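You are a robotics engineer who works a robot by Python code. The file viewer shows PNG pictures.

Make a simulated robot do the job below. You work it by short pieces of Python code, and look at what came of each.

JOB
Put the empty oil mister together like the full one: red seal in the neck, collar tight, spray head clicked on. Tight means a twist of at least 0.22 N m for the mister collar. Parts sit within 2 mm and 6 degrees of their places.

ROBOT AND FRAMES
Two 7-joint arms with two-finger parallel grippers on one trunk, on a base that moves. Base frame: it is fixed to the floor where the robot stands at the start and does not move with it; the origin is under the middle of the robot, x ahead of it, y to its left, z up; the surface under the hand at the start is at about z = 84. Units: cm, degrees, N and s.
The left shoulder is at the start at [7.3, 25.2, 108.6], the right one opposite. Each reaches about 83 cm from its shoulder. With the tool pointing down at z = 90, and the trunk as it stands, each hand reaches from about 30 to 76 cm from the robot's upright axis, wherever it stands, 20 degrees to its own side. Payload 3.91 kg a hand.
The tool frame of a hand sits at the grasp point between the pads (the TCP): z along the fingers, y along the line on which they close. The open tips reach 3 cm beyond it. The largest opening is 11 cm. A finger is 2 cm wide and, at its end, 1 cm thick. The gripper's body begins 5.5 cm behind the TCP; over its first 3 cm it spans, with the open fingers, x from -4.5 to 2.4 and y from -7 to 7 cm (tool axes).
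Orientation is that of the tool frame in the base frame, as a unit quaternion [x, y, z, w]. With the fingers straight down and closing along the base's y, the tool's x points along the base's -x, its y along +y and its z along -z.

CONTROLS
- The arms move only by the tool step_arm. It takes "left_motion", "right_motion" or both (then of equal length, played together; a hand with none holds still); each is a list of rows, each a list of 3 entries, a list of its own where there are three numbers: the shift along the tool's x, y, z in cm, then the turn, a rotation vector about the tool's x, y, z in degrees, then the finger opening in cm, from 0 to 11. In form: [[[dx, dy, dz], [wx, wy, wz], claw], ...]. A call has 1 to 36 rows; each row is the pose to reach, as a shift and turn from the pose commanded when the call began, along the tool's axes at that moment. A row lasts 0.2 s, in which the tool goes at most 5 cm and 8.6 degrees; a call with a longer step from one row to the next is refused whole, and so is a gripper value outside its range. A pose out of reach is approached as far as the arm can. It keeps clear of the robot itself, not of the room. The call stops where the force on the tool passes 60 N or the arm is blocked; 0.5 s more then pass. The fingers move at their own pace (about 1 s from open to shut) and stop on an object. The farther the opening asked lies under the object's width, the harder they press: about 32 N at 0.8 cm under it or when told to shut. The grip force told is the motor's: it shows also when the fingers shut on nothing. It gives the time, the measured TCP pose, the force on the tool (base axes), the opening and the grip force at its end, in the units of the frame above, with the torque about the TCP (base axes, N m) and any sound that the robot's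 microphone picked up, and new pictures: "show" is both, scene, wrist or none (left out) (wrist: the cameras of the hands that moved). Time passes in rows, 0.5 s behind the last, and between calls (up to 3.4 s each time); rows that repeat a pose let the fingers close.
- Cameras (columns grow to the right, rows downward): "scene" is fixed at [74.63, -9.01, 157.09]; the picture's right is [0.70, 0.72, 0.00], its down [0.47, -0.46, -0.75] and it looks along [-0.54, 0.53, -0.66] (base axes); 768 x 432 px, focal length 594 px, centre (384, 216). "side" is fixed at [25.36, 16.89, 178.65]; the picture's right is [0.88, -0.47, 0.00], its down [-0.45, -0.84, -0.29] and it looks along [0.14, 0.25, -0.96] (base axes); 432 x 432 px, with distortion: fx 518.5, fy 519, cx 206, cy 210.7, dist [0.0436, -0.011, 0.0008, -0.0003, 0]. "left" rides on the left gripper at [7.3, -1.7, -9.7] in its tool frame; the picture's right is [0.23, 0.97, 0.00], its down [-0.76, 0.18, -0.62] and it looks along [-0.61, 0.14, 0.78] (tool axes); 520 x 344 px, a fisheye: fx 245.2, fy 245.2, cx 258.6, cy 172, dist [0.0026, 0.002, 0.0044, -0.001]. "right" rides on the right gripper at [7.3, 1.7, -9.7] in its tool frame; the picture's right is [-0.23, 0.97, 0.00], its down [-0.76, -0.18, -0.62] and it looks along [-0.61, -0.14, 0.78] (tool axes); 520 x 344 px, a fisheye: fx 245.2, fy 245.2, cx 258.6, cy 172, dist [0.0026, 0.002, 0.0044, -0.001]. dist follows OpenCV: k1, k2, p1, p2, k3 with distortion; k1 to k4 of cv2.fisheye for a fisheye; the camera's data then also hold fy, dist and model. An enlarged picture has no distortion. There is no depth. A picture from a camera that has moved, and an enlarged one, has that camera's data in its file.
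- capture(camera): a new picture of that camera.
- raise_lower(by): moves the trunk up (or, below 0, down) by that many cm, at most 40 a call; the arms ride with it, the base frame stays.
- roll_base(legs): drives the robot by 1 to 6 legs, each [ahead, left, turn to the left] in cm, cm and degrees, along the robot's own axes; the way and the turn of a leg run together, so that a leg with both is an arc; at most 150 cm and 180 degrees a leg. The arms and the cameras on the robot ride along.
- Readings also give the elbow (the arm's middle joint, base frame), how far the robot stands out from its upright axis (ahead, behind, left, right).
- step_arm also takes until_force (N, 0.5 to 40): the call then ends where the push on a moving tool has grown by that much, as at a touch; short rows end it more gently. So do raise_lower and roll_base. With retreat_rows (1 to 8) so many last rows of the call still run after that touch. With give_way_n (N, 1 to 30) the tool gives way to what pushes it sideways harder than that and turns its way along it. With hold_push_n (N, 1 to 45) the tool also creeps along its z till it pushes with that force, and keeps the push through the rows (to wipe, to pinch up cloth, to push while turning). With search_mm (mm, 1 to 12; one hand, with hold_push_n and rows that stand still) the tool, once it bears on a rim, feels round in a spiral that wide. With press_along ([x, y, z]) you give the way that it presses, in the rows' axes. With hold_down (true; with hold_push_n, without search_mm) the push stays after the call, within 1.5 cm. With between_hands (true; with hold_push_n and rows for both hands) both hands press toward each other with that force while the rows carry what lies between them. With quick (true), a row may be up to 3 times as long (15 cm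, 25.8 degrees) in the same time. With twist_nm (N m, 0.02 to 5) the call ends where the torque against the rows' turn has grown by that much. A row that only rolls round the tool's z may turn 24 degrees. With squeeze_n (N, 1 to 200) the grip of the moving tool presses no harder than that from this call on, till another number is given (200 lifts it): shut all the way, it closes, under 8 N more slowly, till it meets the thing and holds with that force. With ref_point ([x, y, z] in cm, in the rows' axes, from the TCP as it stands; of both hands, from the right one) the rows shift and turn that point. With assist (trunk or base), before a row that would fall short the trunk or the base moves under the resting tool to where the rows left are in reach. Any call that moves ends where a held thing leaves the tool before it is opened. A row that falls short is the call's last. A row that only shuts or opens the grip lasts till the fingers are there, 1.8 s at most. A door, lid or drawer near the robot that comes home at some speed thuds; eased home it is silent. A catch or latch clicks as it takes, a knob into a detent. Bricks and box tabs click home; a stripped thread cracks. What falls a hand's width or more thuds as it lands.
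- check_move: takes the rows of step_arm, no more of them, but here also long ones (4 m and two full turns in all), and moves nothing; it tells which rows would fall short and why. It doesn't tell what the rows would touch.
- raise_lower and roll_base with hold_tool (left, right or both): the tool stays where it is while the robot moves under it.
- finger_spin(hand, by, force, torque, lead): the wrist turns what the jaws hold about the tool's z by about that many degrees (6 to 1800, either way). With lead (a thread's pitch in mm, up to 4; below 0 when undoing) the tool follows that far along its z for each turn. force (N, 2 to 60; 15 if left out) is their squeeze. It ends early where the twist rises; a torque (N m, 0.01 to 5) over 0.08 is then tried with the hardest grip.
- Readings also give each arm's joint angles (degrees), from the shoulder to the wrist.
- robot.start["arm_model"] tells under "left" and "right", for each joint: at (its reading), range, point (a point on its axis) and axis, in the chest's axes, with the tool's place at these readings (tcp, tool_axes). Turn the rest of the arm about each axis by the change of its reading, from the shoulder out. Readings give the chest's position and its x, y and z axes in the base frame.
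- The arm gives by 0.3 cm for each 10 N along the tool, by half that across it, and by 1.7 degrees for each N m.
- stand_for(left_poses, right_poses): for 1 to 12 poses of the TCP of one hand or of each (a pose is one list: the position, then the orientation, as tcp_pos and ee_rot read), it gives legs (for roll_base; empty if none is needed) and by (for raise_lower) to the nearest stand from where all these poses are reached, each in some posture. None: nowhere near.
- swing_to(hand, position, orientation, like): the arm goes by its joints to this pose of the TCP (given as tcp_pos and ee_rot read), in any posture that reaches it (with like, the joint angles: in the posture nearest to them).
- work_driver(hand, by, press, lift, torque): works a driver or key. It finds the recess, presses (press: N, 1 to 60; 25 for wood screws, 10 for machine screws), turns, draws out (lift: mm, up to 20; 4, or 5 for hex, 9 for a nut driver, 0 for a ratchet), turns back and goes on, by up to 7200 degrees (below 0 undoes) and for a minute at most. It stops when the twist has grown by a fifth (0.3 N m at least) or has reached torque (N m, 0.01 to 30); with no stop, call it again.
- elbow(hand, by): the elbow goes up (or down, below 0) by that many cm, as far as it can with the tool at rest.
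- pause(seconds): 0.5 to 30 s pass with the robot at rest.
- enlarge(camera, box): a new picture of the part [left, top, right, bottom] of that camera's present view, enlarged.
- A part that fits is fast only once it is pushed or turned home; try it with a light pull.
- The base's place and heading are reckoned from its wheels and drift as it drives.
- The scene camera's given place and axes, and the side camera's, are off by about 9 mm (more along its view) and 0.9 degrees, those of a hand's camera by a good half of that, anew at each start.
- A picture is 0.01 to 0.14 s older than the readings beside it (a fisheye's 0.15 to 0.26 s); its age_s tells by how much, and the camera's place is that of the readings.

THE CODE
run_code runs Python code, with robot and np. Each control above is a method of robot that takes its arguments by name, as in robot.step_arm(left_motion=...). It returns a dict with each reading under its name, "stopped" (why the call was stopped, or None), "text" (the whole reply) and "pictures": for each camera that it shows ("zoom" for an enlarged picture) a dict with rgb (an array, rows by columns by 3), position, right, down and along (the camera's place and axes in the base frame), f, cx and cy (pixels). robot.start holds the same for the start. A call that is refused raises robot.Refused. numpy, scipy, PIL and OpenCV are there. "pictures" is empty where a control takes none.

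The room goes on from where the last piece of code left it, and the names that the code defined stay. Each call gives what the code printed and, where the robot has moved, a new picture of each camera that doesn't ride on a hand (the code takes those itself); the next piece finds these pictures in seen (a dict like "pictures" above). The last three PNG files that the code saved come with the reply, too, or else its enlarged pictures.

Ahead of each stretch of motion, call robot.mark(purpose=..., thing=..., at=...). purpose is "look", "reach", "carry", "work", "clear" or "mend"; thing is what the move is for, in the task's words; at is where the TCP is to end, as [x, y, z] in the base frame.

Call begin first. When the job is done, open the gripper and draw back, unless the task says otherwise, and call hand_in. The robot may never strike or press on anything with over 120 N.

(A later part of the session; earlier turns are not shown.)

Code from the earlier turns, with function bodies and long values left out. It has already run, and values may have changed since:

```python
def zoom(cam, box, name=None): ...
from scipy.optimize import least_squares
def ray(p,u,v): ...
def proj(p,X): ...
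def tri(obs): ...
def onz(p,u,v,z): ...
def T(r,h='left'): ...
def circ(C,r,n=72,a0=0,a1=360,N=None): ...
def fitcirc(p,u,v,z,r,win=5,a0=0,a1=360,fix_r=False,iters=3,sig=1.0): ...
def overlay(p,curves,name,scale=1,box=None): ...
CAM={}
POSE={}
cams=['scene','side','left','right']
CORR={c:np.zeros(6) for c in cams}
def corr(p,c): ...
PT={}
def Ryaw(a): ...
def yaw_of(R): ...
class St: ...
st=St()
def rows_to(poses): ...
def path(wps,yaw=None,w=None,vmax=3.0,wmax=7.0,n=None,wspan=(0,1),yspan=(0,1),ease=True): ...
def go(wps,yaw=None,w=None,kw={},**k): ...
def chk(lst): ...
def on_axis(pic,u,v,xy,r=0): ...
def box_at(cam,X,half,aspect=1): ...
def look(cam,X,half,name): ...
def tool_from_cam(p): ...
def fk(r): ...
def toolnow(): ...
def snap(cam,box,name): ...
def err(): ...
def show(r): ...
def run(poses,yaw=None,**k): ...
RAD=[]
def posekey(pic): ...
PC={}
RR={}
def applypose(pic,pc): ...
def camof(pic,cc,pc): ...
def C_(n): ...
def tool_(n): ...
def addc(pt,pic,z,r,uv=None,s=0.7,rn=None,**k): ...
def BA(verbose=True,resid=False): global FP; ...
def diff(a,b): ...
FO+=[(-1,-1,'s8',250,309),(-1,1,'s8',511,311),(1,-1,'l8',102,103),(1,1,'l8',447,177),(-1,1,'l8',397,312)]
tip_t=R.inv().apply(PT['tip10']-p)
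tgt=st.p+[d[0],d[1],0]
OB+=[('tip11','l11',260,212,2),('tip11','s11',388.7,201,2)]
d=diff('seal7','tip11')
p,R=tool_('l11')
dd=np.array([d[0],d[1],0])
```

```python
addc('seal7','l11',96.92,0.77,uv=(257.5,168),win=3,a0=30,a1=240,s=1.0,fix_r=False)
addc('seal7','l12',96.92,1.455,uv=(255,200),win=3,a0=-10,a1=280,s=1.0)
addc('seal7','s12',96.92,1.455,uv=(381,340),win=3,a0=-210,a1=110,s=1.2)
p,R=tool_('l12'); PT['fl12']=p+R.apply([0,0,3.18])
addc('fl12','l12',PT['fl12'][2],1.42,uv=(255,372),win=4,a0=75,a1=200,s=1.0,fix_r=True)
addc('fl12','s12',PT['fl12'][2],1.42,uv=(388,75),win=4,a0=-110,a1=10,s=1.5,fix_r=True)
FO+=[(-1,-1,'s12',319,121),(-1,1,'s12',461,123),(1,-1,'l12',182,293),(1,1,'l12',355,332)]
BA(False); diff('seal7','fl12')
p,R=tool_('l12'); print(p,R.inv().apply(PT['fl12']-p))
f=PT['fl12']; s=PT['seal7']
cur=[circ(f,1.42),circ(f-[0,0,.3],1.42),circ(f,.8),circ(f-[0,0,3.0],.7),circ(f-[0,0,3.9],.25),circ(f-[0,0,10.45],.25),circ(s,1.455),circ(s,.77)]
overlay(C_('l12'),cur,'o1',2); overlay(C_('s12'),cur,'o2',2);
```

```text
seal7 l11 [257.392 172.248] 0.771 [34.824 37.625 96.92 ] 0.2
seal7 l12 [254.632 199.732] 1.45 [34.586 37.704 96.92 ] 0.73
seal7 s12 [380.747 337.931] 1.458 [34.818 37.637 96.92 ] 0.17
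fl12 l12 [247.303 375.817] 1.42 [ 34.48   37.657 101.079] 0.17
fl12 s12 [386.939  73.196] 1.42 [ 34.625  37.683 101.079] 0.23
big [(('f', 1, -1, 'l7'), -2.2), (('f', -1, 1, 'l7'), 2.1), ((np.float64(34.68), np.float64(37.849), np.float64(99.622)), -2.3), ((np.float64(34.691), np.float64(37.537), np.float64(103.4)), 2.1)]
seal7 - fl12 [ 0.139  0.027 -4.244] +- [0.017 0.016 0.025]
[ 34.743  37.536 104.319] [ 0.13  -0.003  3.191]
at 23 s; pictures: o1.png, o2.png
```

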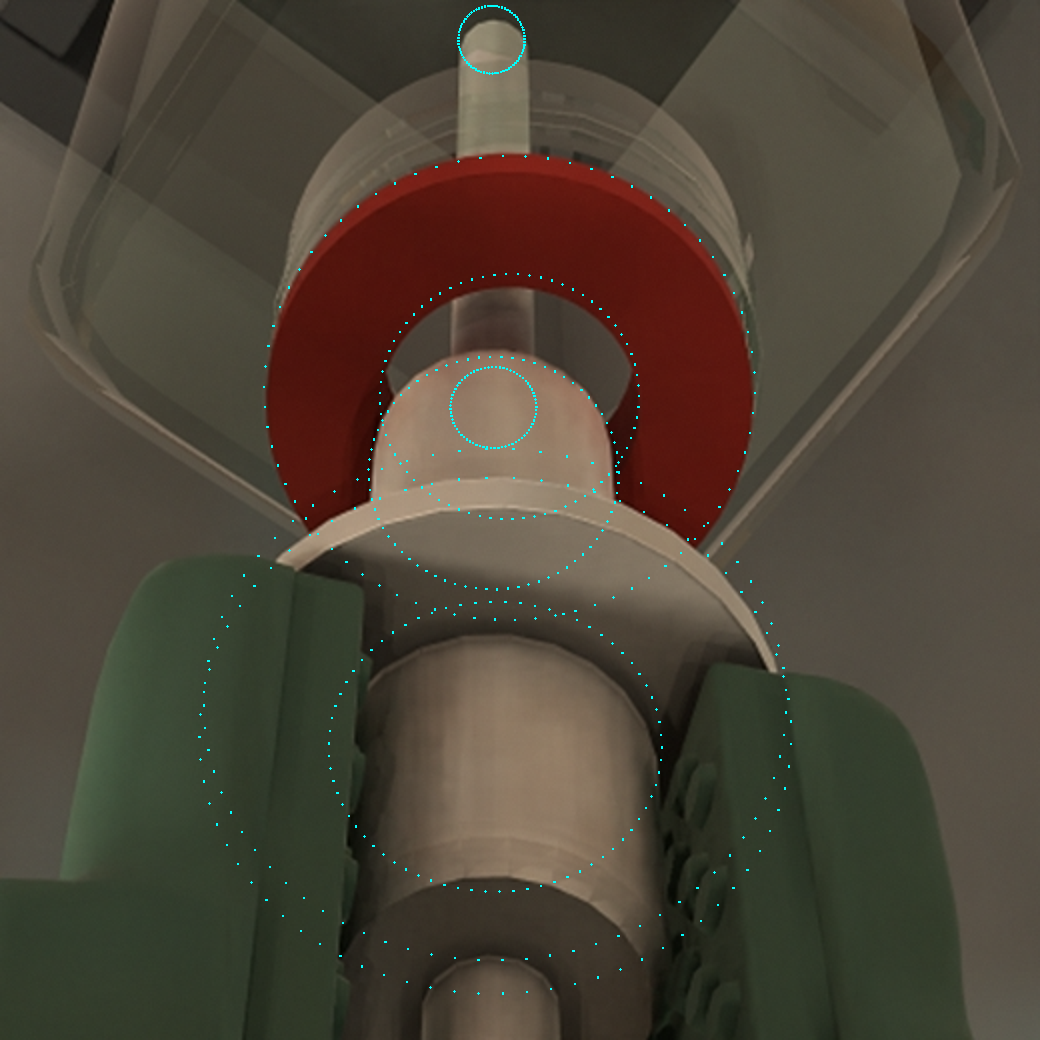

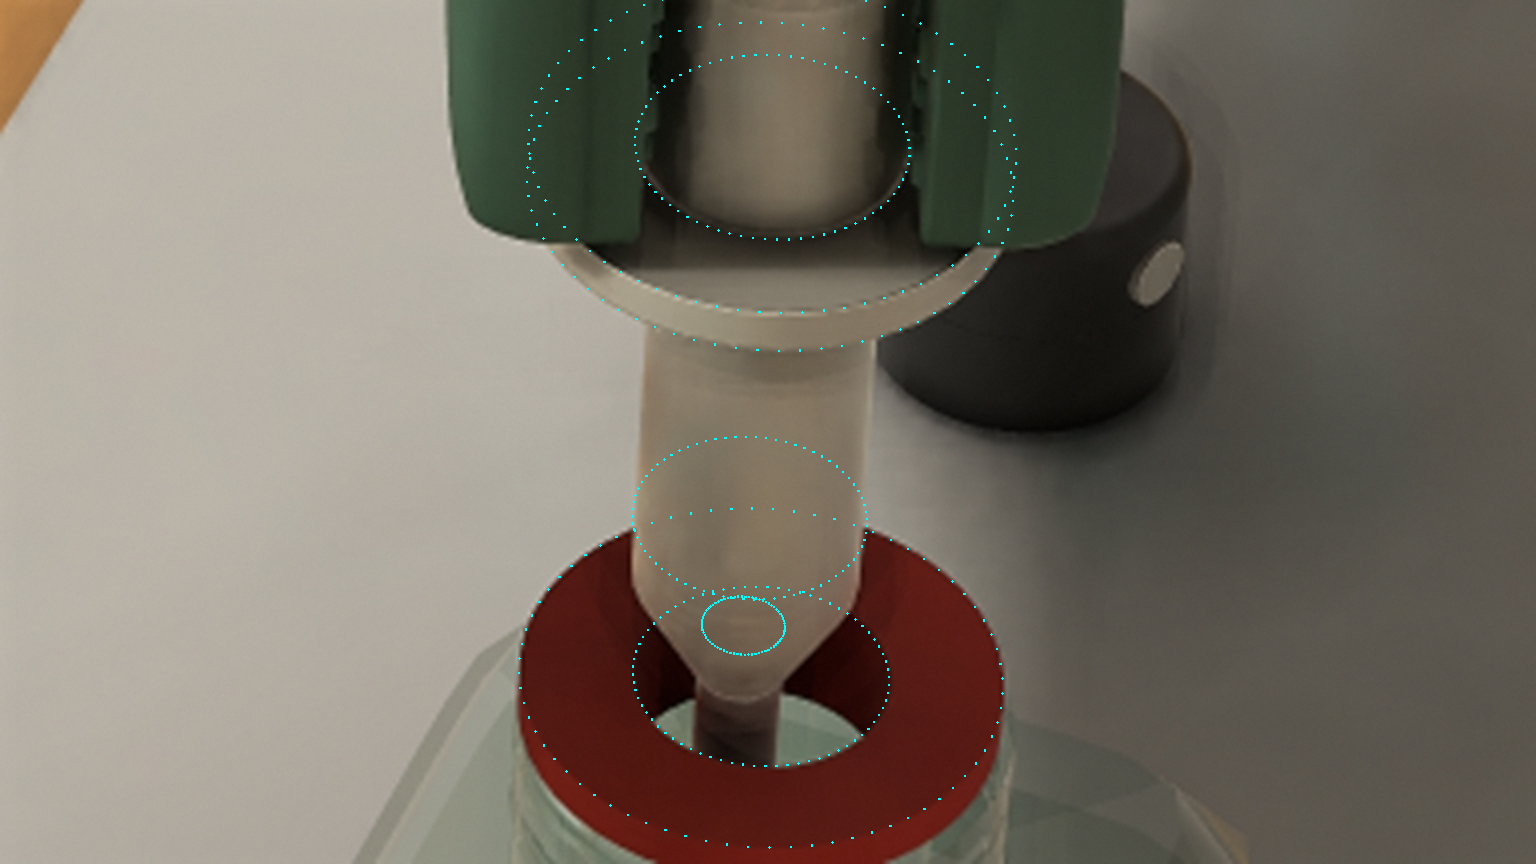

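```python
addc('seal7','l12',96.92,0.765,uv=(254.6,206),win=3,a0=70,a1=200,s=1.0,fix_r=True)
BA(False); d=diff('seal7','fl12')
p,R=tool_('l12'); print(p,R.inv().apply(PT['fl12']-p),PT['seal7'])
print([ (k,PC[k]) for k in PC])
```

```text
seal7 l12 [254.704 205.958] 0.765 [34.835 37.624 96.92 ] 0.23
big [(('f', 1, -1, 'l7'), -2.2), (('f', -1, 1, 'l7'), 2.1), ((np.float64(34.68), np.float64(37.849), np.float64(99.622)), -2.1), ((np.float64(34.691), np.float64(37.537), np.float64(103.4)), 2.0)]
seal7 - fl12 [ 0.18  -0.008 -4.195] +- [0.017 0.016 0.025]
[ 34.707  37.563 104.281] [ 0.129 -0.002  3.193] [34.791 37.647 96.893]
[((np.float64(28.749), np.float64(36.966), np.float64(120.509)), array([ 0.013,  0.034,  0.125, -0.013, -0.011, -0.023])), ((np.float64(34.691), np.float64(37.537), np.float64(103.4)), array([-0.024,  0.161,  0.014,  0.043, -0.028, -0.002])), ((np.float64(53.895), np.float64(42.599), np.float64(88.447)), array([-0.031,  0.038,  0.012, -0.001,  0.003,  0.002])), ((np.float64(53.99), np.float64(42.71), np.float64(92.435)), array([-0.004,  0.057,  0.06 ,  0.008, -0.006,  0.004])), ((np.float64(34.778), np.float64(37.822), np.float64(99.987)), array([-0.064,  0.013, -0.046,  0.008, -0.001,  0.   ])), ((np.float64(34.684), np.float64(37.811), np.float64(99.608)), array([-0.028, -0.056, -0.024, -0.   , -0.001,  0.001])), ((np.float64(34.68), np.float64(37.849), np.float64(99.622)), array([-0.049, -0.079, -0.171, -0.009,  0.006,  0.002])), ((np.float64(42.527), np.float64(52.848), np.float64(99.476)), array([ 0.062, -0.077, -0.038, -0.002,  0.001, -0.003])), ((np.float64(42.641), np.float64(52.791), np.float64(111.878)), array([-0.051, -0.031, -0.004, -0.016,  0.024, -0.   ])), ((np.float64(34.809), np.float64(37.572), np.float64(111.799)), array([ 0.13 , -0.031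,  0.03 , -0.005, -0.029, -0.   ])), ((np.float64(34.586), np.float64(37.565), np.float64(104.259)), array([ 0.121, -0.001,  0.022, -0.011,  0.   , -0.003]))]
at 23 s; pictures: none, as the robot has not moved
```

```python
q=st.p+[0.17,-0.01,0]
poses=[(st.p+[0.12,-0.01,-0.15],st.R,0.0)]+[(q-[0,0,dz],st.R,0.0) for dz in (0.45,0.8,1.2,1.7,2.2,2.7,3.15,3.5,3.72,3.88,4.0,4.12)]
cmdR=st.R
r=run(poses,until_force=6)
look('left',PT['seal7']+[0,0,1],50,'l13')
look('scene',PT['seal7']+[0,0,1],18,'s13');
```

```text
t 26.1 tool [ 34.788  37.622 100.221] cmd [ 34.877  37.705 100.13 ] read [34.75, 37.51, 100.22] yaw -45.01 z [-0.001  0.001 -1.   ] 
  F [0.0, -0.1, 6.2] M [0.02, 0.06, -0.01] w 1.48 g 19.1 stopped None
  joints [29.8, 108.9, 13.3, 131.3, 112.2, -86.4, -2.0] elbow [10.51, 56.42, 120.08]
  > left joints allow a turn about the tool's z of: [170.0, -190.0]
at 26 s; pictures: scene, side, l13.png, s13.png
```

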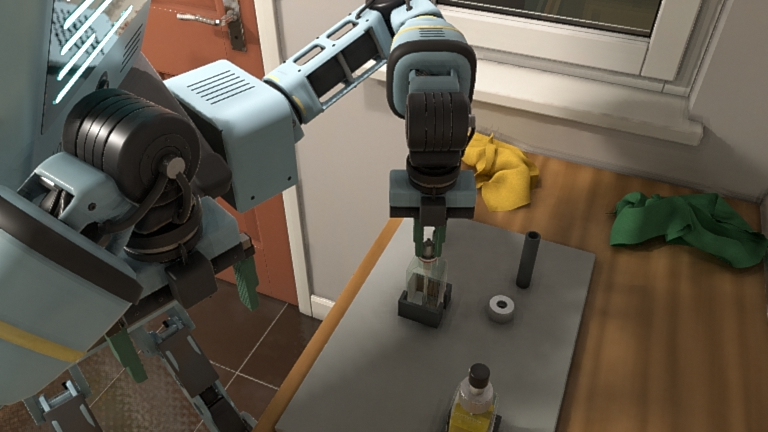

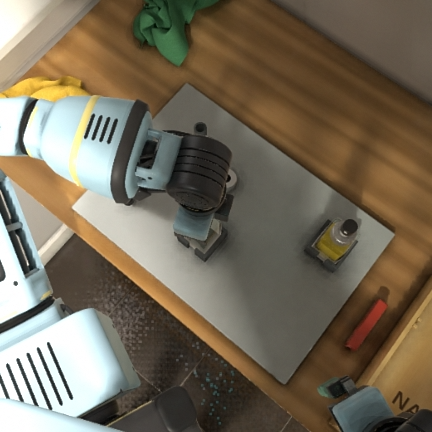

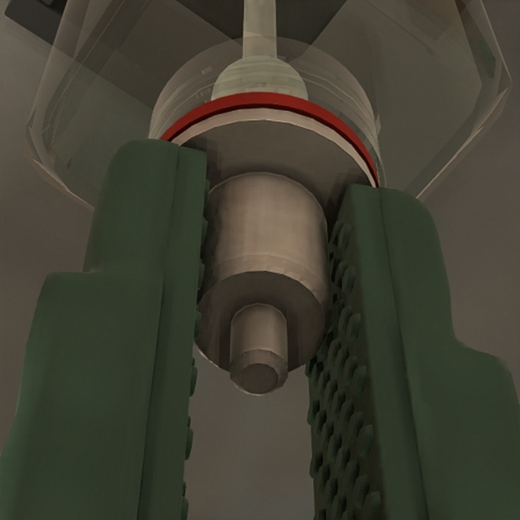

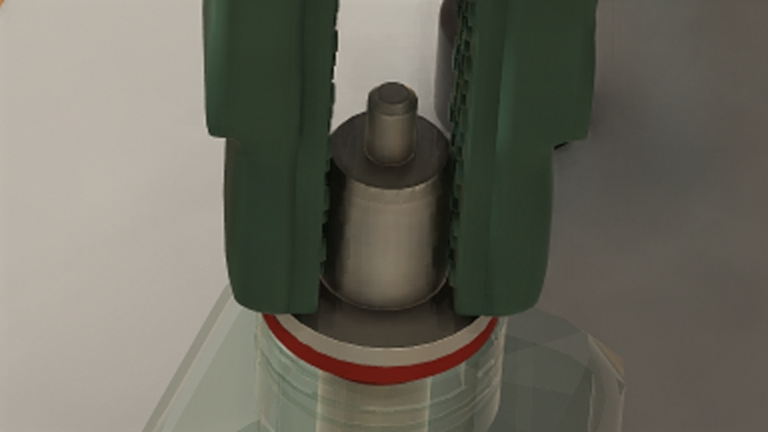

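```python
robot.mark(purpose='work',thing='pump and red seal',at=[34.8,37.6,100.2])
q=st.p.copy()
r=run([(q-[0,0,dz],st.R,0.0) for dz in (0.15,0.3,0.45,0.45)])
look('left',PT['seal7']+[0,0,1],50,'l14')
look('scene',PT['seal7']+[0,0,1],18,'s14');
```

```text
t 27.0 tool [ 34.785  37.612 100.214] cmd [34.877 37.705 99.68 ] read [34.75, 37.5, 100.22] yaw -44.98 z [ 0.001  0.003 -1.   ] 
  F [-0.8, 0.9, 15.2] M [0.05, 0.13, -0.01] w 1.48 g 18.6 stopped None
  joints [29.7, 109.0, 13.3, 131.3, 112.0, -86.3, -1.9] elbow [10.42, 56.52, 120.28]
  > left joints allow a turn about the tool's z of: [170.0, -190.0]
at 27 s; pictures: scene, side, l14.png, s14.png
```

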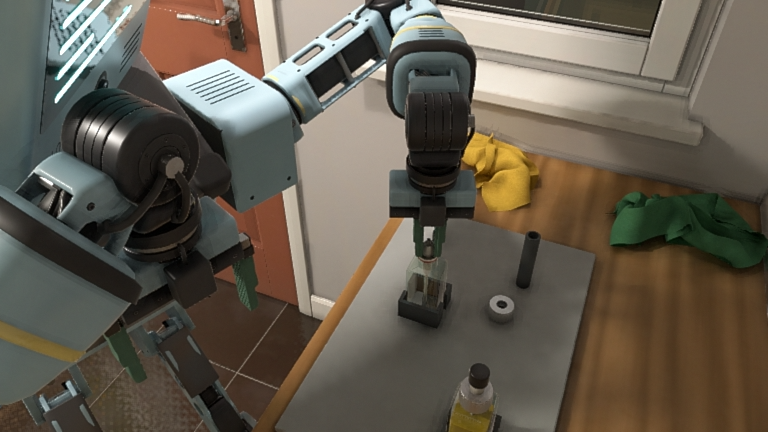

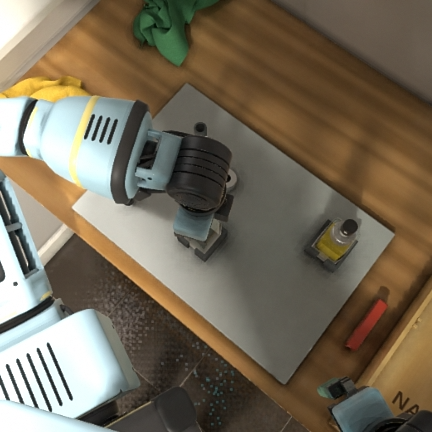

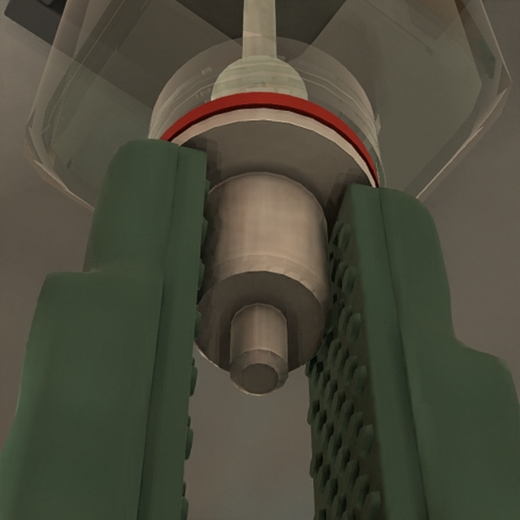

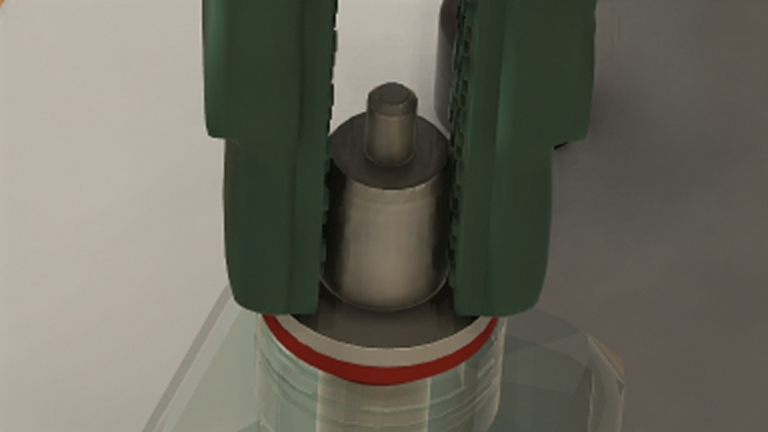

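```python
c=PT['collar']; print(c)
robot.mark(purpose='clear',thing='pump',at=[34.9,37.7,103.5])
q=st.p+[0,0,0.62]
r=run([(q,st.R,0.0),(q,st.R,2.6),(q+[0,0,0.8],st.R,3.4),(q+[0,0,2.2],st.R,4.2),(q+[0.1,0.1,3.2],st.R,4.8)])
robot.mark(purpose='reach',thing='collar',at=[float(c[0]),float(c[1]),88.7])
r=go([[37.5,39.9,104.2],[42.3,43.9,101.5],[c[0],c[1],95],[c[0]+0.03,c[1]+0.03,88.65]],w=5.6,vmax=3.0,wspan=(0,0.4))
look('left',c-[0,0,0.5],55,'l15')
look('scene',c-[0,0,0.5],24,'s15');
```

```text
[43.858 45.198 87.34 ]
t 28.6 tool [ 34.887  37.543 103.748] cmd [ 34.977  37.805 103.5  ] read [34.77, 37.71, 103.51] yaw -45.06 z [-0. -0. -1.] 
  F [0.2, -0.9, 0.2] M [0.02, 0.02, 0.01] w 4.76 g 0.0 stopped None
  joints [31.6, 111.4, 16.1, 128.7, 116.9, -89.2, -3.6] elbow [9.82, 55.88, 121.54]
  > left joints allow a turn about the tool's z of: [170.0, -200.0]
t 31.5 tool [43.86  45.14  88.713] cmd [43.888 45.228 88.65 ] read [43.68, 44.96, 88.66] yaw -44.96 z [-0.002  0.002 -1.   ] 
  F [0.7, 0.1, 0.9] M [0.0, -0.01, 0.0] w 5.57 g 0.1 stopped None
  joints [-0.6, 113.2, 15.5, 110.5, 103.4, -67.1, -17.8] elbow [16.79, 55.27, 118.95]
  > left joints allow a turn about the tool's z of: [150.0, -210.0]
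at 31 s; pictures: scene, side, l15.png, s15.png
```

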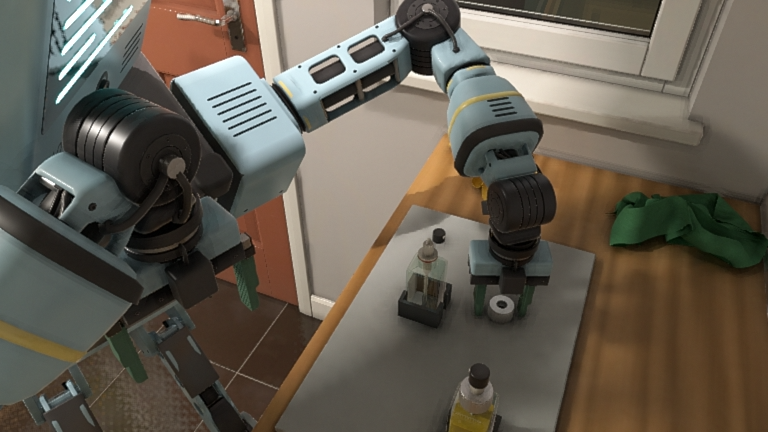

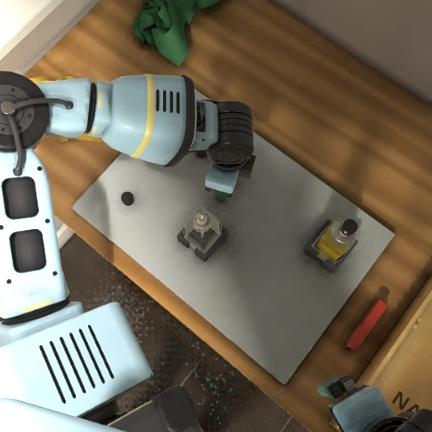

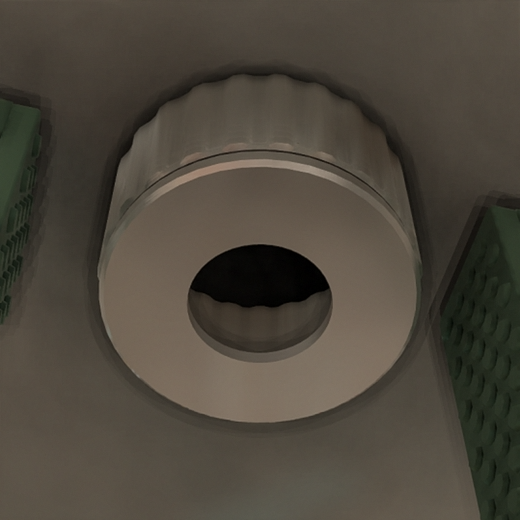

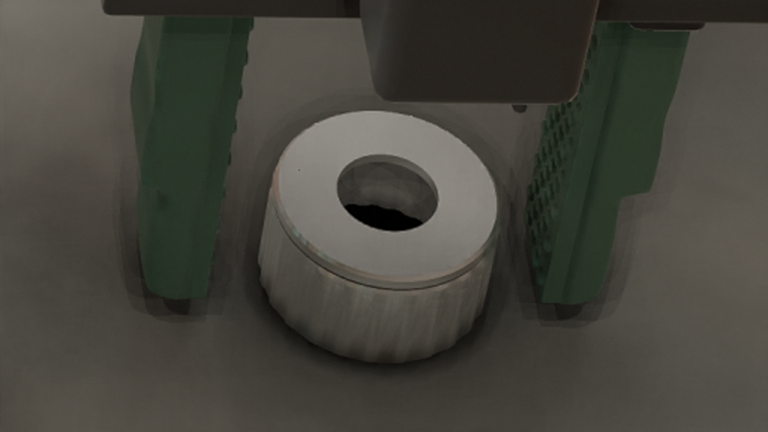

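```python
addc('collar','l15',87.34,1.83,uv=(259,294),win=4,s=1.0)
addc('collar','s15',87.34,0.84,uv=(388,192),win=3,s=1.0)
FO+=[(-1,-1,'s15',206,297),(-1,1,'s15',543,302),(1,-1,'l15',40,109),(1,1,'l15',485,205),(-1,1,'l15',439,338)]
BA(False)
p,R=tool_('l15'); ct=R.inv().apply(PT['collar']-p); print(p,ct,PT['collar'])
c=PT['collar']
cur=[circ(c,1.83),circ(c,.84),circ(c-[0,0,2.2],1.95),circ(c-[0,0,.25],.84)]
overlay(C_('l15'),cur,'o1',2); overlay(C_('s15'),cur,'o2',2)
look('scene',PT['seal7']+[0,0,1],18,'s15b');
```

```text
collar l15 [257.253 300.242] 1.888 [43.948 45.138 87.34 ] 0.48
collar s15 [387.621 192.519] 0.856 [43.861 45.2   87.34 ] 0.2
big [(('f', 1, -1, 'l7'), -2.3), (('f', -1, -1, 's15'), 2.2), (('f', -1, 1, 'l15'), -3.8), ((np.float64(34.68), np.float64(37.849), np.float64(99.622)), -2.1), ((np.float64(34.691), np.float64(37.537), np.float64(103.4)), 2.0)]
[43.817 45.141 88.66 ] [-0.008  0.064  1.295] [43.866 45.182 87.366]
at 31 s; pictures: o1.png, o2.png, s15b.png
```

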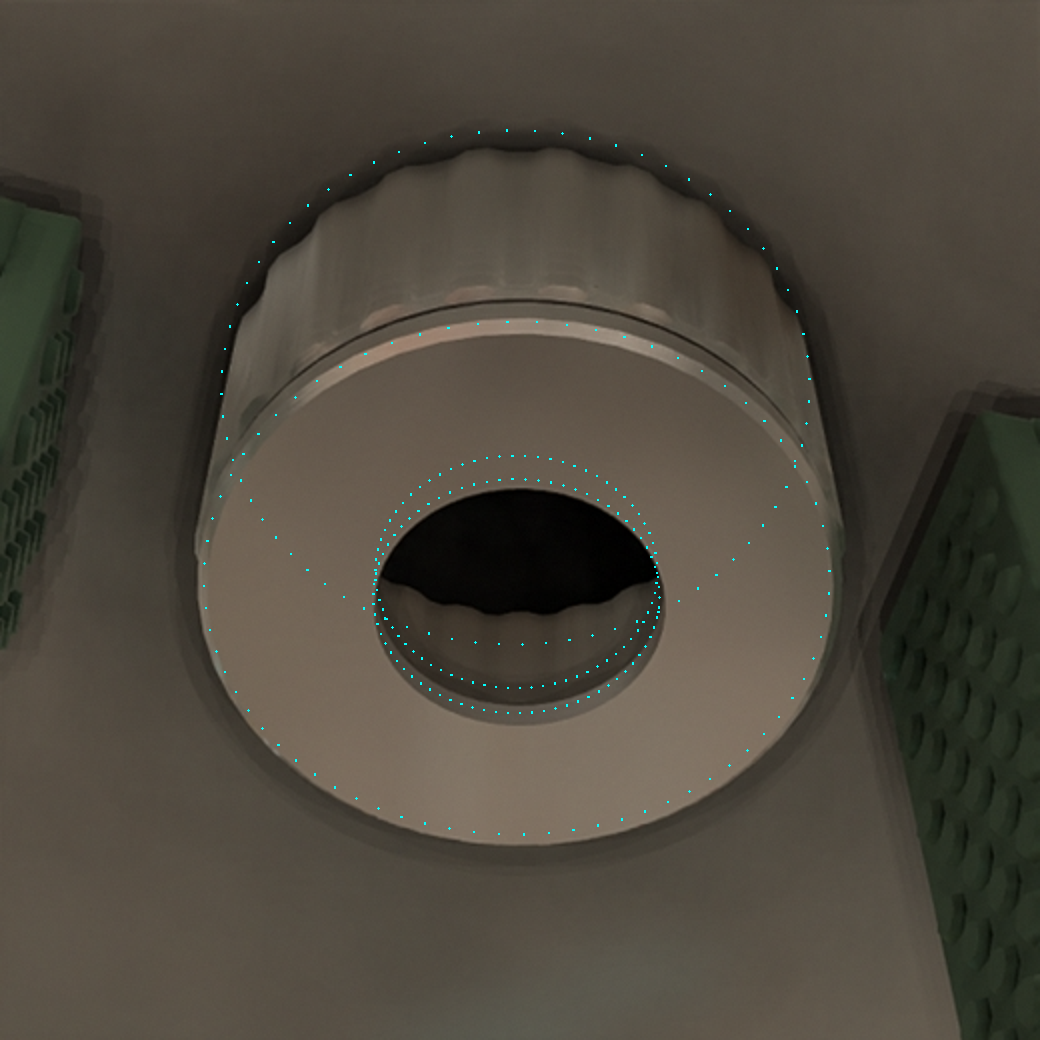

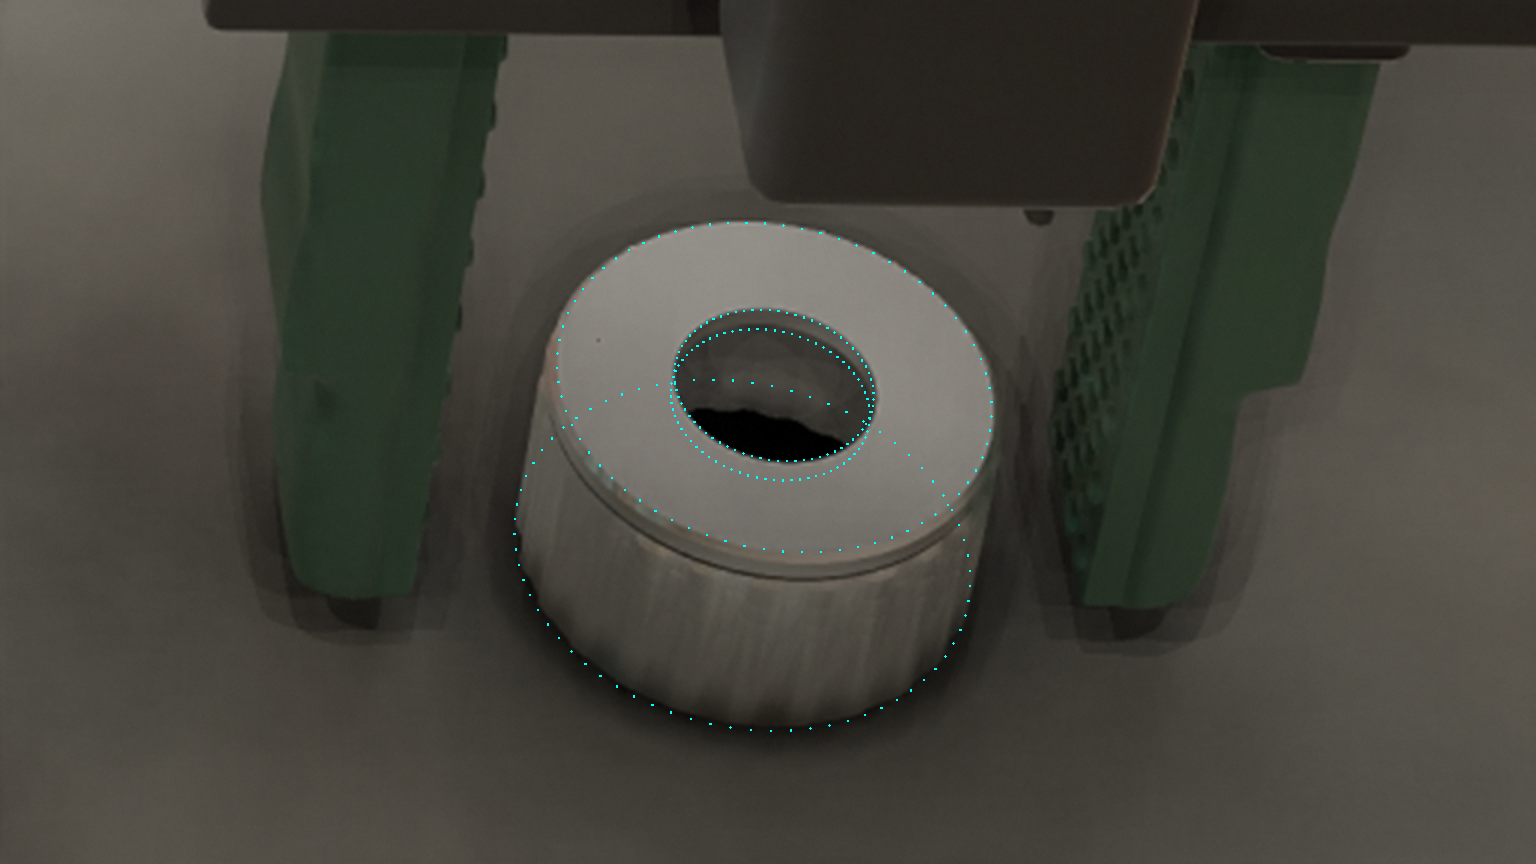

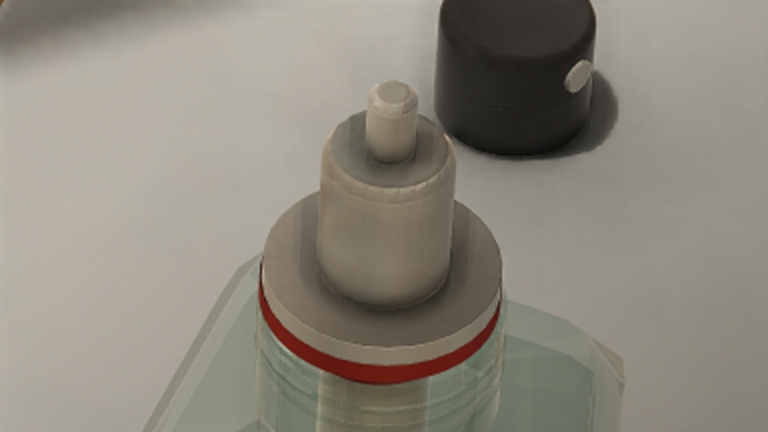

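```python
addc('collar','l15',87.34,0.85,uv=(259.7,303.5),win=2.5,s=1.0)
FO[:]=[f for f in FO if not (f[2]=='l15' and f[0]==-1) and not (f[2]=='l7' and f[0]==-1)]
BA(False)
p,R=tool_('l15'); ct=R.inv().apply(PT['collar']-p); print(p,ct,PT['collar'])
q=st.p+R.apply([ct[0],ct[1],0])
r=run([(q,st.R,4.6),(q,st.R,0.0),(q,st.R,0.0)],squeeze_n=25)
look('left',c-[0,0,0.5],55,'l16')
look('scene',c-[0,0,0.5],24,'s16');
```

```text
collar l15 [259.842 306.137] 0.859 [43.962 45.146 87.34 ] 0.16
big [(('f', 1, -1, 'l7'), -2.3), ((np.float64(34.68), np.float64(37.849), np.float64(99.622)), -2.1), ((np.float64(34.691), np.float64(37.537), np.float64(103.4)), 2.0)]
[43.779 45.143 88.628] [-0.048  0.093  1.235] [43.876 45.176 87.393]
t 32.7 tool [43.975 45.057 88.602] cmd [43.987 45.26  88.65 ] read [43.76, 45.15, 88.64] yaw -44.94 z [-0.001  0.    -1.   ] 
  F [0.0, -0.7, -0.9] M [0.03, -0.05, 0.02] w 3.72 g 25.4 stopped None
  joints [-1.0, 113.5, 15.7, 110.2, 103.7, -66.9, -18.0] elbow [16.99, 55.75, 118.97]
  > left joints allow a turn about the tool's z of: [150.0, -210.0]
at 33 s; pictures: scene, side, l16.png, s16.png
```

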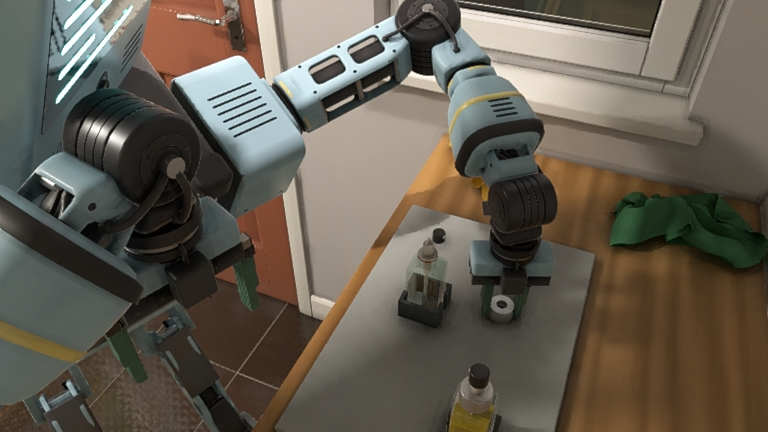

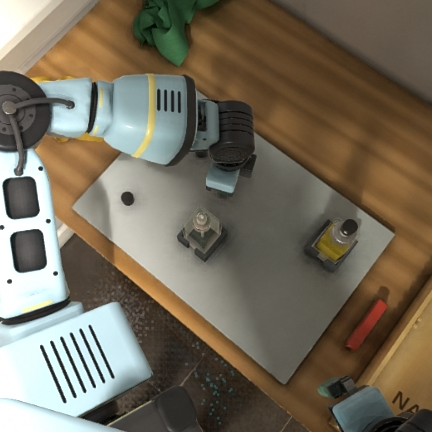

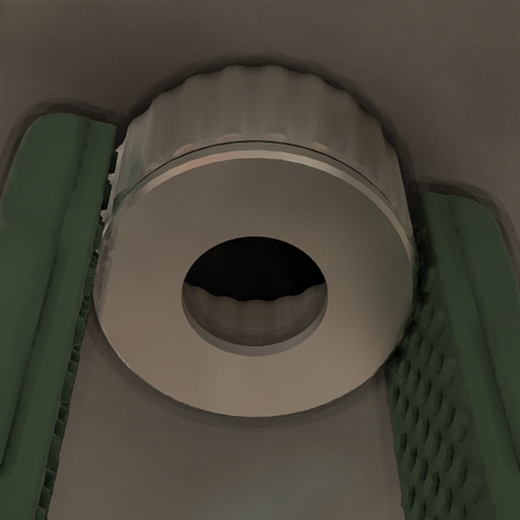

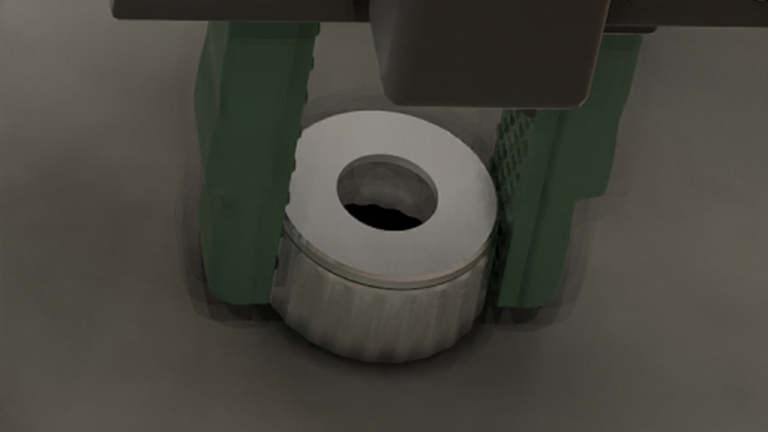

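```python
addc('collar','l16',87.39,0.85,uv=(254.7,297),win=3,s=1.0)
addc('collar','s16',87.39,0.85,uv=(387,192),win=3,s=1.0)
FO+=[(-1,-1,'s16',269,303),(-1,1,'s16',499,305),(1,-1,'l16',116,124),(1,1,'l16',424,192)]
PT['fl']=PT['seal7']+[0,0,0.3]
addc('fl','s15b',PT['fl'][2],1.42,uv=(383,263),win=4,s=1.2,a0=-170,a1=70)
OB+=[('stem2','s15b',393,93,1.5),('stem2','s14',393.5,95,1.5),('stem2','l14',258,377,1.5)]
addc('fl','l14',PT['fl'][2],1.42,uv=(264,222),win=4,a0=80,a1=190,s=1.0,fix_r=True)
BA(False); diff('fl','seal7'); diff('stem2','fl')
p,R=tool_('l16'); col_t=R.inv().apply(PT['collar']-p); print(p,col_t,PT['fl'],PT['stem2'])
tgt=np.array([PT['fl'][0]+0.05,PT['fl'][1]+0.08,104.3])
poses,y=path([st.p+[-0.05,-0.05,5],[42.5,44,100.5],[38.5,40.7,105.3],tgt],yaw=120,n=34,yspan=(0.1,1))
rows=rows_to(poses)
print(max(np.degrees((poses[i][1].inv()*poses[i+1][1]).magnitude()) for i in range(len(poses)-1)))
print(robot.check_move(left_motion=rows)['text'])
```

```text
collar l16 [254.72  298.981] 0.853 [43.937 45.096 87.39 ] 0.12
collar s16 [387.444 192.25 ] 0.856 [43.874 45.185 87.39 ] 0.19
fl s15b [382.606 262.442] 1.436 [34.836 37.628 97.203] 0.25
fl l14 [258.445 221.953] 1.42 [34.615 37.727 97.203] 0.25
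big [(('f', 1, -1, 'l7'), -2.3), ((np.float64(34.68), np.float64(37.849), np.float64(99.622)), -2.1)]
fl - seal7 [-0.061  0.086  0.158] +- [0.046 0.053 0.068]
stem2 - fl [ 0.059 -0.058  2.854] +- [0.018 0.018 0.024]
[43.924 45.123 88.612] [ 0.051 -0.004  1.219] [34.735 37.724 97.054] [34.794 37.666 99.908]
8.078906303005642
every row is in reach
at 33 s; pictures: scene, side
```

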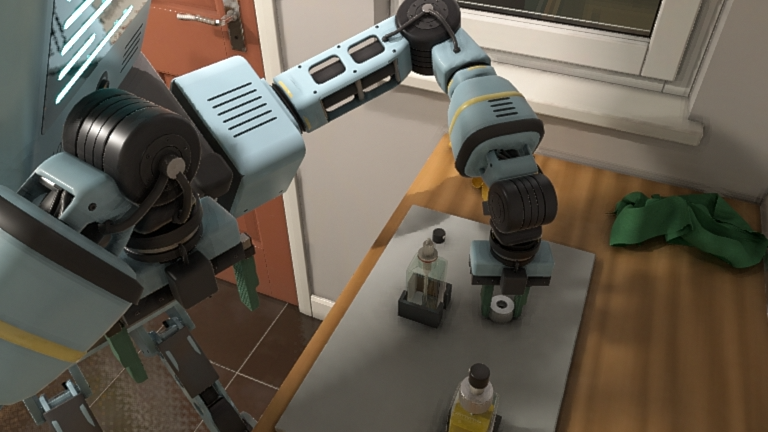

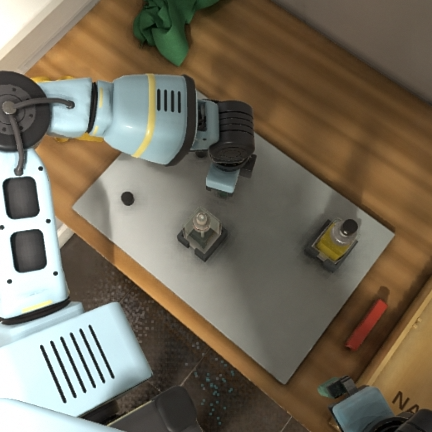

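```python
OB[:]=[o for o in OB if not (o[0]=='fl' and o[1]=='l14')]
addc('fl','l14',97.2,1.42,uv=(260,234),win=3,a0=80,a1=190,s=1.0,fix_r=True)
BA(False); print(PT['fl'],PT['stem2'],PT['seal7'])
robot.mark(purpose='carry',thing='collar',at=[34.8,37.65,99.6])
tgt=np.array([34.83,37.77,104.2])
poses,y=path([st.p+[-0.05,-0.05,5],[42.5,44,100.5],[38.5,40.7,105.2],tgt],yaw=120,n=34,yspan=(0.1,1))
r=run(poses,y)
look('left',[34.8,37.65,100.3],55,'l17')
look('scene',[34.8,37.65,100.3],26,'s17');
```

```text
fl l14 [259.224 232.197] 1.42 [34.781 37.702 97.2  ] 0.24
big [(('f', 1, -1, 'l7'), -2.3), ((np.float64(34.68), np.float64(37.849), np.float64(99.622)), -2.1)]
[34.798 37.668 97.136] [34.792 37.661 99.906] [34.799 37.638 96.895]
t 39.7 tool [ 34.851  37.711 104.285] cmd [ 34.83  37.77 104.2 ] read [34.66, 37.56, 104.2] yaw 119.68 z [ 0.001  0.002 -1.   ] 
  F [0.4, -0.4, -1.1] M [0.01, -0.03, -0.03] w 3.72 g 25.0 stopped None
  joints [37.8, 133.3, -1.0, 128.3, 129.8, -70.4, 147.7] elbow [7.42, 49.17, 131.52]
  > left joints allow a turn about the tool's z of: [340.0, -30.0]
at 40 s; pictures: scene, side, l17.png, s17.png
```

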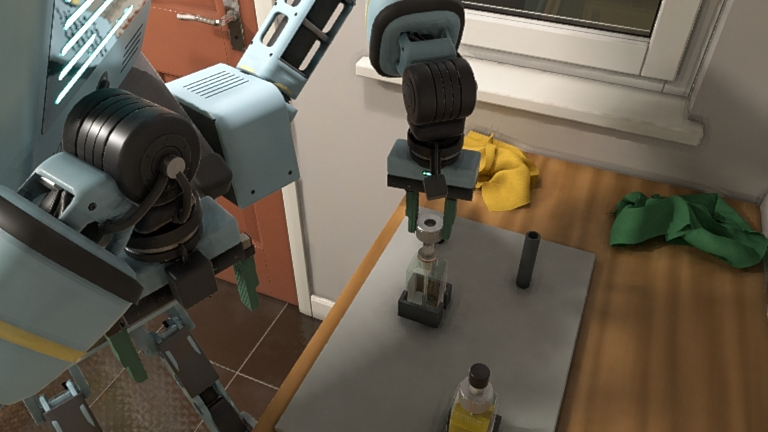

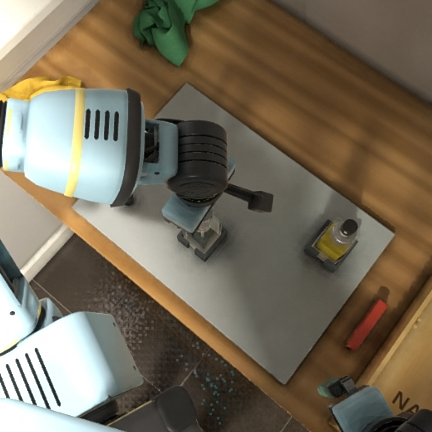

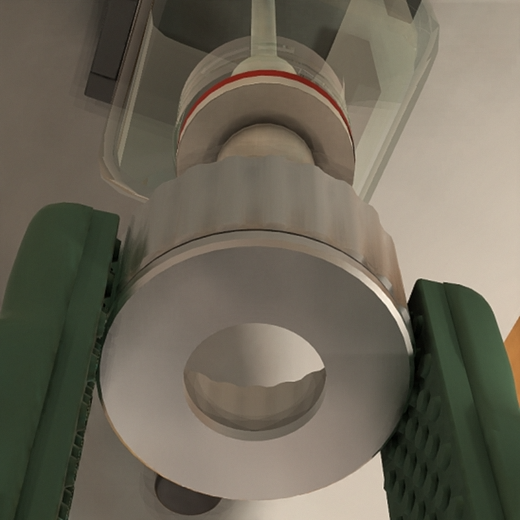

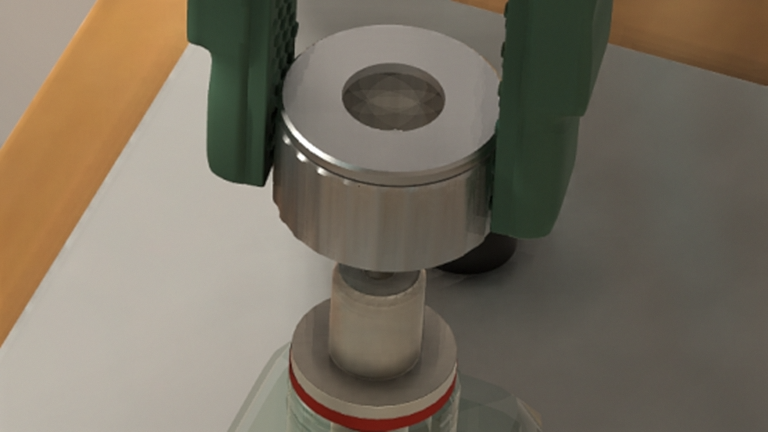

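```python
import inspect
HL=[] # (ptA,picA,ptB,picB): same place in the tool
def BA(verbose=True,resid=False):
    global FP
    names=sorted({o[0] for o in OB}); pics=sorted({o[1] for o in OB}|{o[2] for o in FO})
    keys=sorted({posekey(n) for n in pics if CAM[n]=='left'}|{posekey(o[2]) for o in FO}); rn=sorted({o[0] for o in RAD})
    X0=[PT[n] if n in PT else tri([(C_(o[1]),o[2],o[3]) for o in OB if o[0]==n])[0] for n in names]
    x0=np.concatenate([np.concatenate([CORR[c] for c in cams]),FP,np.concatenate(X0)]+[PC.get(k,np.zeros(6)) for k in keys]+[[RR[k] for k in rn]])
    i1=27+3*len(names); i2=i1+6*len(keys); lab=[]
    def res(x):
        cc={c:x[6*i:6*i+6] for i,c in enumerate(cams)}; fp=x[24:27]; X=dict(zip(names,x[27:i1].reshape(-1,3)))
        P=dict(zip(keys,x[i1:i2].reshape(-1,6))); rr=dict(zip(rn,x[i2:]))
        pc={n:camof(n,cc[CAM[n]],P.get(posekey(n),np.zeros(6))) for n in pics}
        out=[]; lab.clear()
        for n,pic,u,v,s in OB: out+=list((proj(pc[pic],X[n])[0]-[u,v])/s); lab.extend([(n,pic)]*2)
        for sx,sy,pic,u,v in FO:
            p,R=applypose(pic,P[posekey(pic)]); w=POSE[pic][2]
            out+=list((proj(pc[pic],p+R.apply([sx*fp[0],sy*(w/2+fp[1]),fp[2]]))[0]-[u,v])/(4 if CAM[pic]=='left' else 2)); lab.extend([('f',sx,sy,pic)]*2)
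        for k,n,pic,a,s in RAD: out.append((rr[k]/np.linalg.norm(X[n]-pc[pic]['position'])-a)*pc[pic]['f']/s); lab.append(('r',k,pic))
        for a,pa_,b,pb_ in HL:
            p1,R1=applypose(pa_,P[posekey(pa_)]); p2,R2=applypose(pb_,P[posekey(pb_)])
            out+=list((R1.inv().apply(X[a]-p1)-R2.inv().apply(X[b]-p2))/0.015); lab.extend([('held',a,b)]*3)
        for c in cams:
            k=1 if c in('scene','side') else 0.6
            out+=list(cc[c][:3]/(np.array([.5,.5,.8])*k))+list(cc[c][3:]/(0.55*k)); lab.extend([c]*6)
        for k in keys: out+=list(P[k]/[.08,.08,.08,.08,.08,.08]); lab.extend([tuple(float(a) for a in k)]*6)
        out+=list((fp-[1,0.05,3])/[.1,.1,.1]); lab.extend(['fp']*3)
        return np.array(out)
    o=least_squares(res,x0,loss='soft_l1',f_scale=2,max_nfev=12)
    for i,c in enumerate(cams): CORR[c]=o.x[6*i:6*i+6]
    FP=o.x[24:27]
    for k,v in zip(keys,o.x[i1:i2].reshape(-1,6)): PC[k]=v
    for k,v in zip(rn,o.x[i2:]): RR[k]=v
    cov=np.linalg.inv(o.jac.T@o.jac); BA.cov=cov; BA.idx={n:27+3*i for i,n in enumerate(names)}
    for i,n in enumerate(names): PT[n]=o.x[27+3*i:30+3*i]
    print('big',[(l,round(float(f),1)) for l,f in zip(lab,o.fun) if abs(f)>2])
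p,R=tool_('l17'); PT['col17']=p+R.apply(col_t)
addc('col17','l17',PT['col17'][2],0.855,uv=(255,384),win=3,s=1.0)
addc('col17','s17',PT['col17'][2],0.855,uv=(393.5,96.5),win=3,s=1.0)
addc('fl','s17',PT['fl'][2],1.43,uv=(374,349),win=3,s=1.0,a0=-170,a1=70,fix_r=True)
addc('fl','l17',PT['fl'][2],1.43,uv=(266,166),win=3,s=1.0,a0=-130,a1=45,fix_r=True)
HL.append(('collar','l16','col17','l17'))
FO+=[(1,1,'s17',264,185),(1,-1,'l17',120,217),(1,1,'l17',416,279)]
FO[-3]=(1,-1,'s17',264,185); FO.append((1,1,'s17',491,232))
BA(False); diff('fl','col17'); p,R=tool_('l17'); print(p,R.inv().apply(PT['col17']-p),PT['fl'])
c=PT['col17']; f=PT['fl']
cur=[circ(c,1.85),circ(c,.855),circ(c-[0,0,2.15],1.93),circ(f,1.43),circ(f,.78)]
overlay(C_('l17'),cur,'o1',2); overlay(C_('s17'),cur,'o2',2);
```

```text
col17 l17 [254.752 384.582] 0.855 [ 34.88   37.665 103.066] 0.13
col17 s17 [393.525  96.963] 0.855 [ 34.911  37.605 103.066] 0.1
fl s17 [374.324 348.047] 1.43 [34.794 37.653 97.136] 0.25
fl l17 [265.151 164.551] 1.43 [34.836 37.484 97.136] 0.25
big [(('f', 1, -1, 'l7'), -2.2), (('f', 1, -1, 's17'), 114.1), (('f', 1, -1, 's17'), 22.2), (('f', 1, 1, 's17'), -111.9), (('f', 1, 1, 's17'), -22.8), ((34.68, 37.849, 99.622), -2.0)]
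fl - col17 [ 0.057 -0.21  -5.679] +- [0.034 0.04  0.065]
[ 34.776  37.835 104.153] [0.055 0.011 1.236] [34.853 37.574 97.237]
at 40 s; pictures: o1.png, o2.png
```

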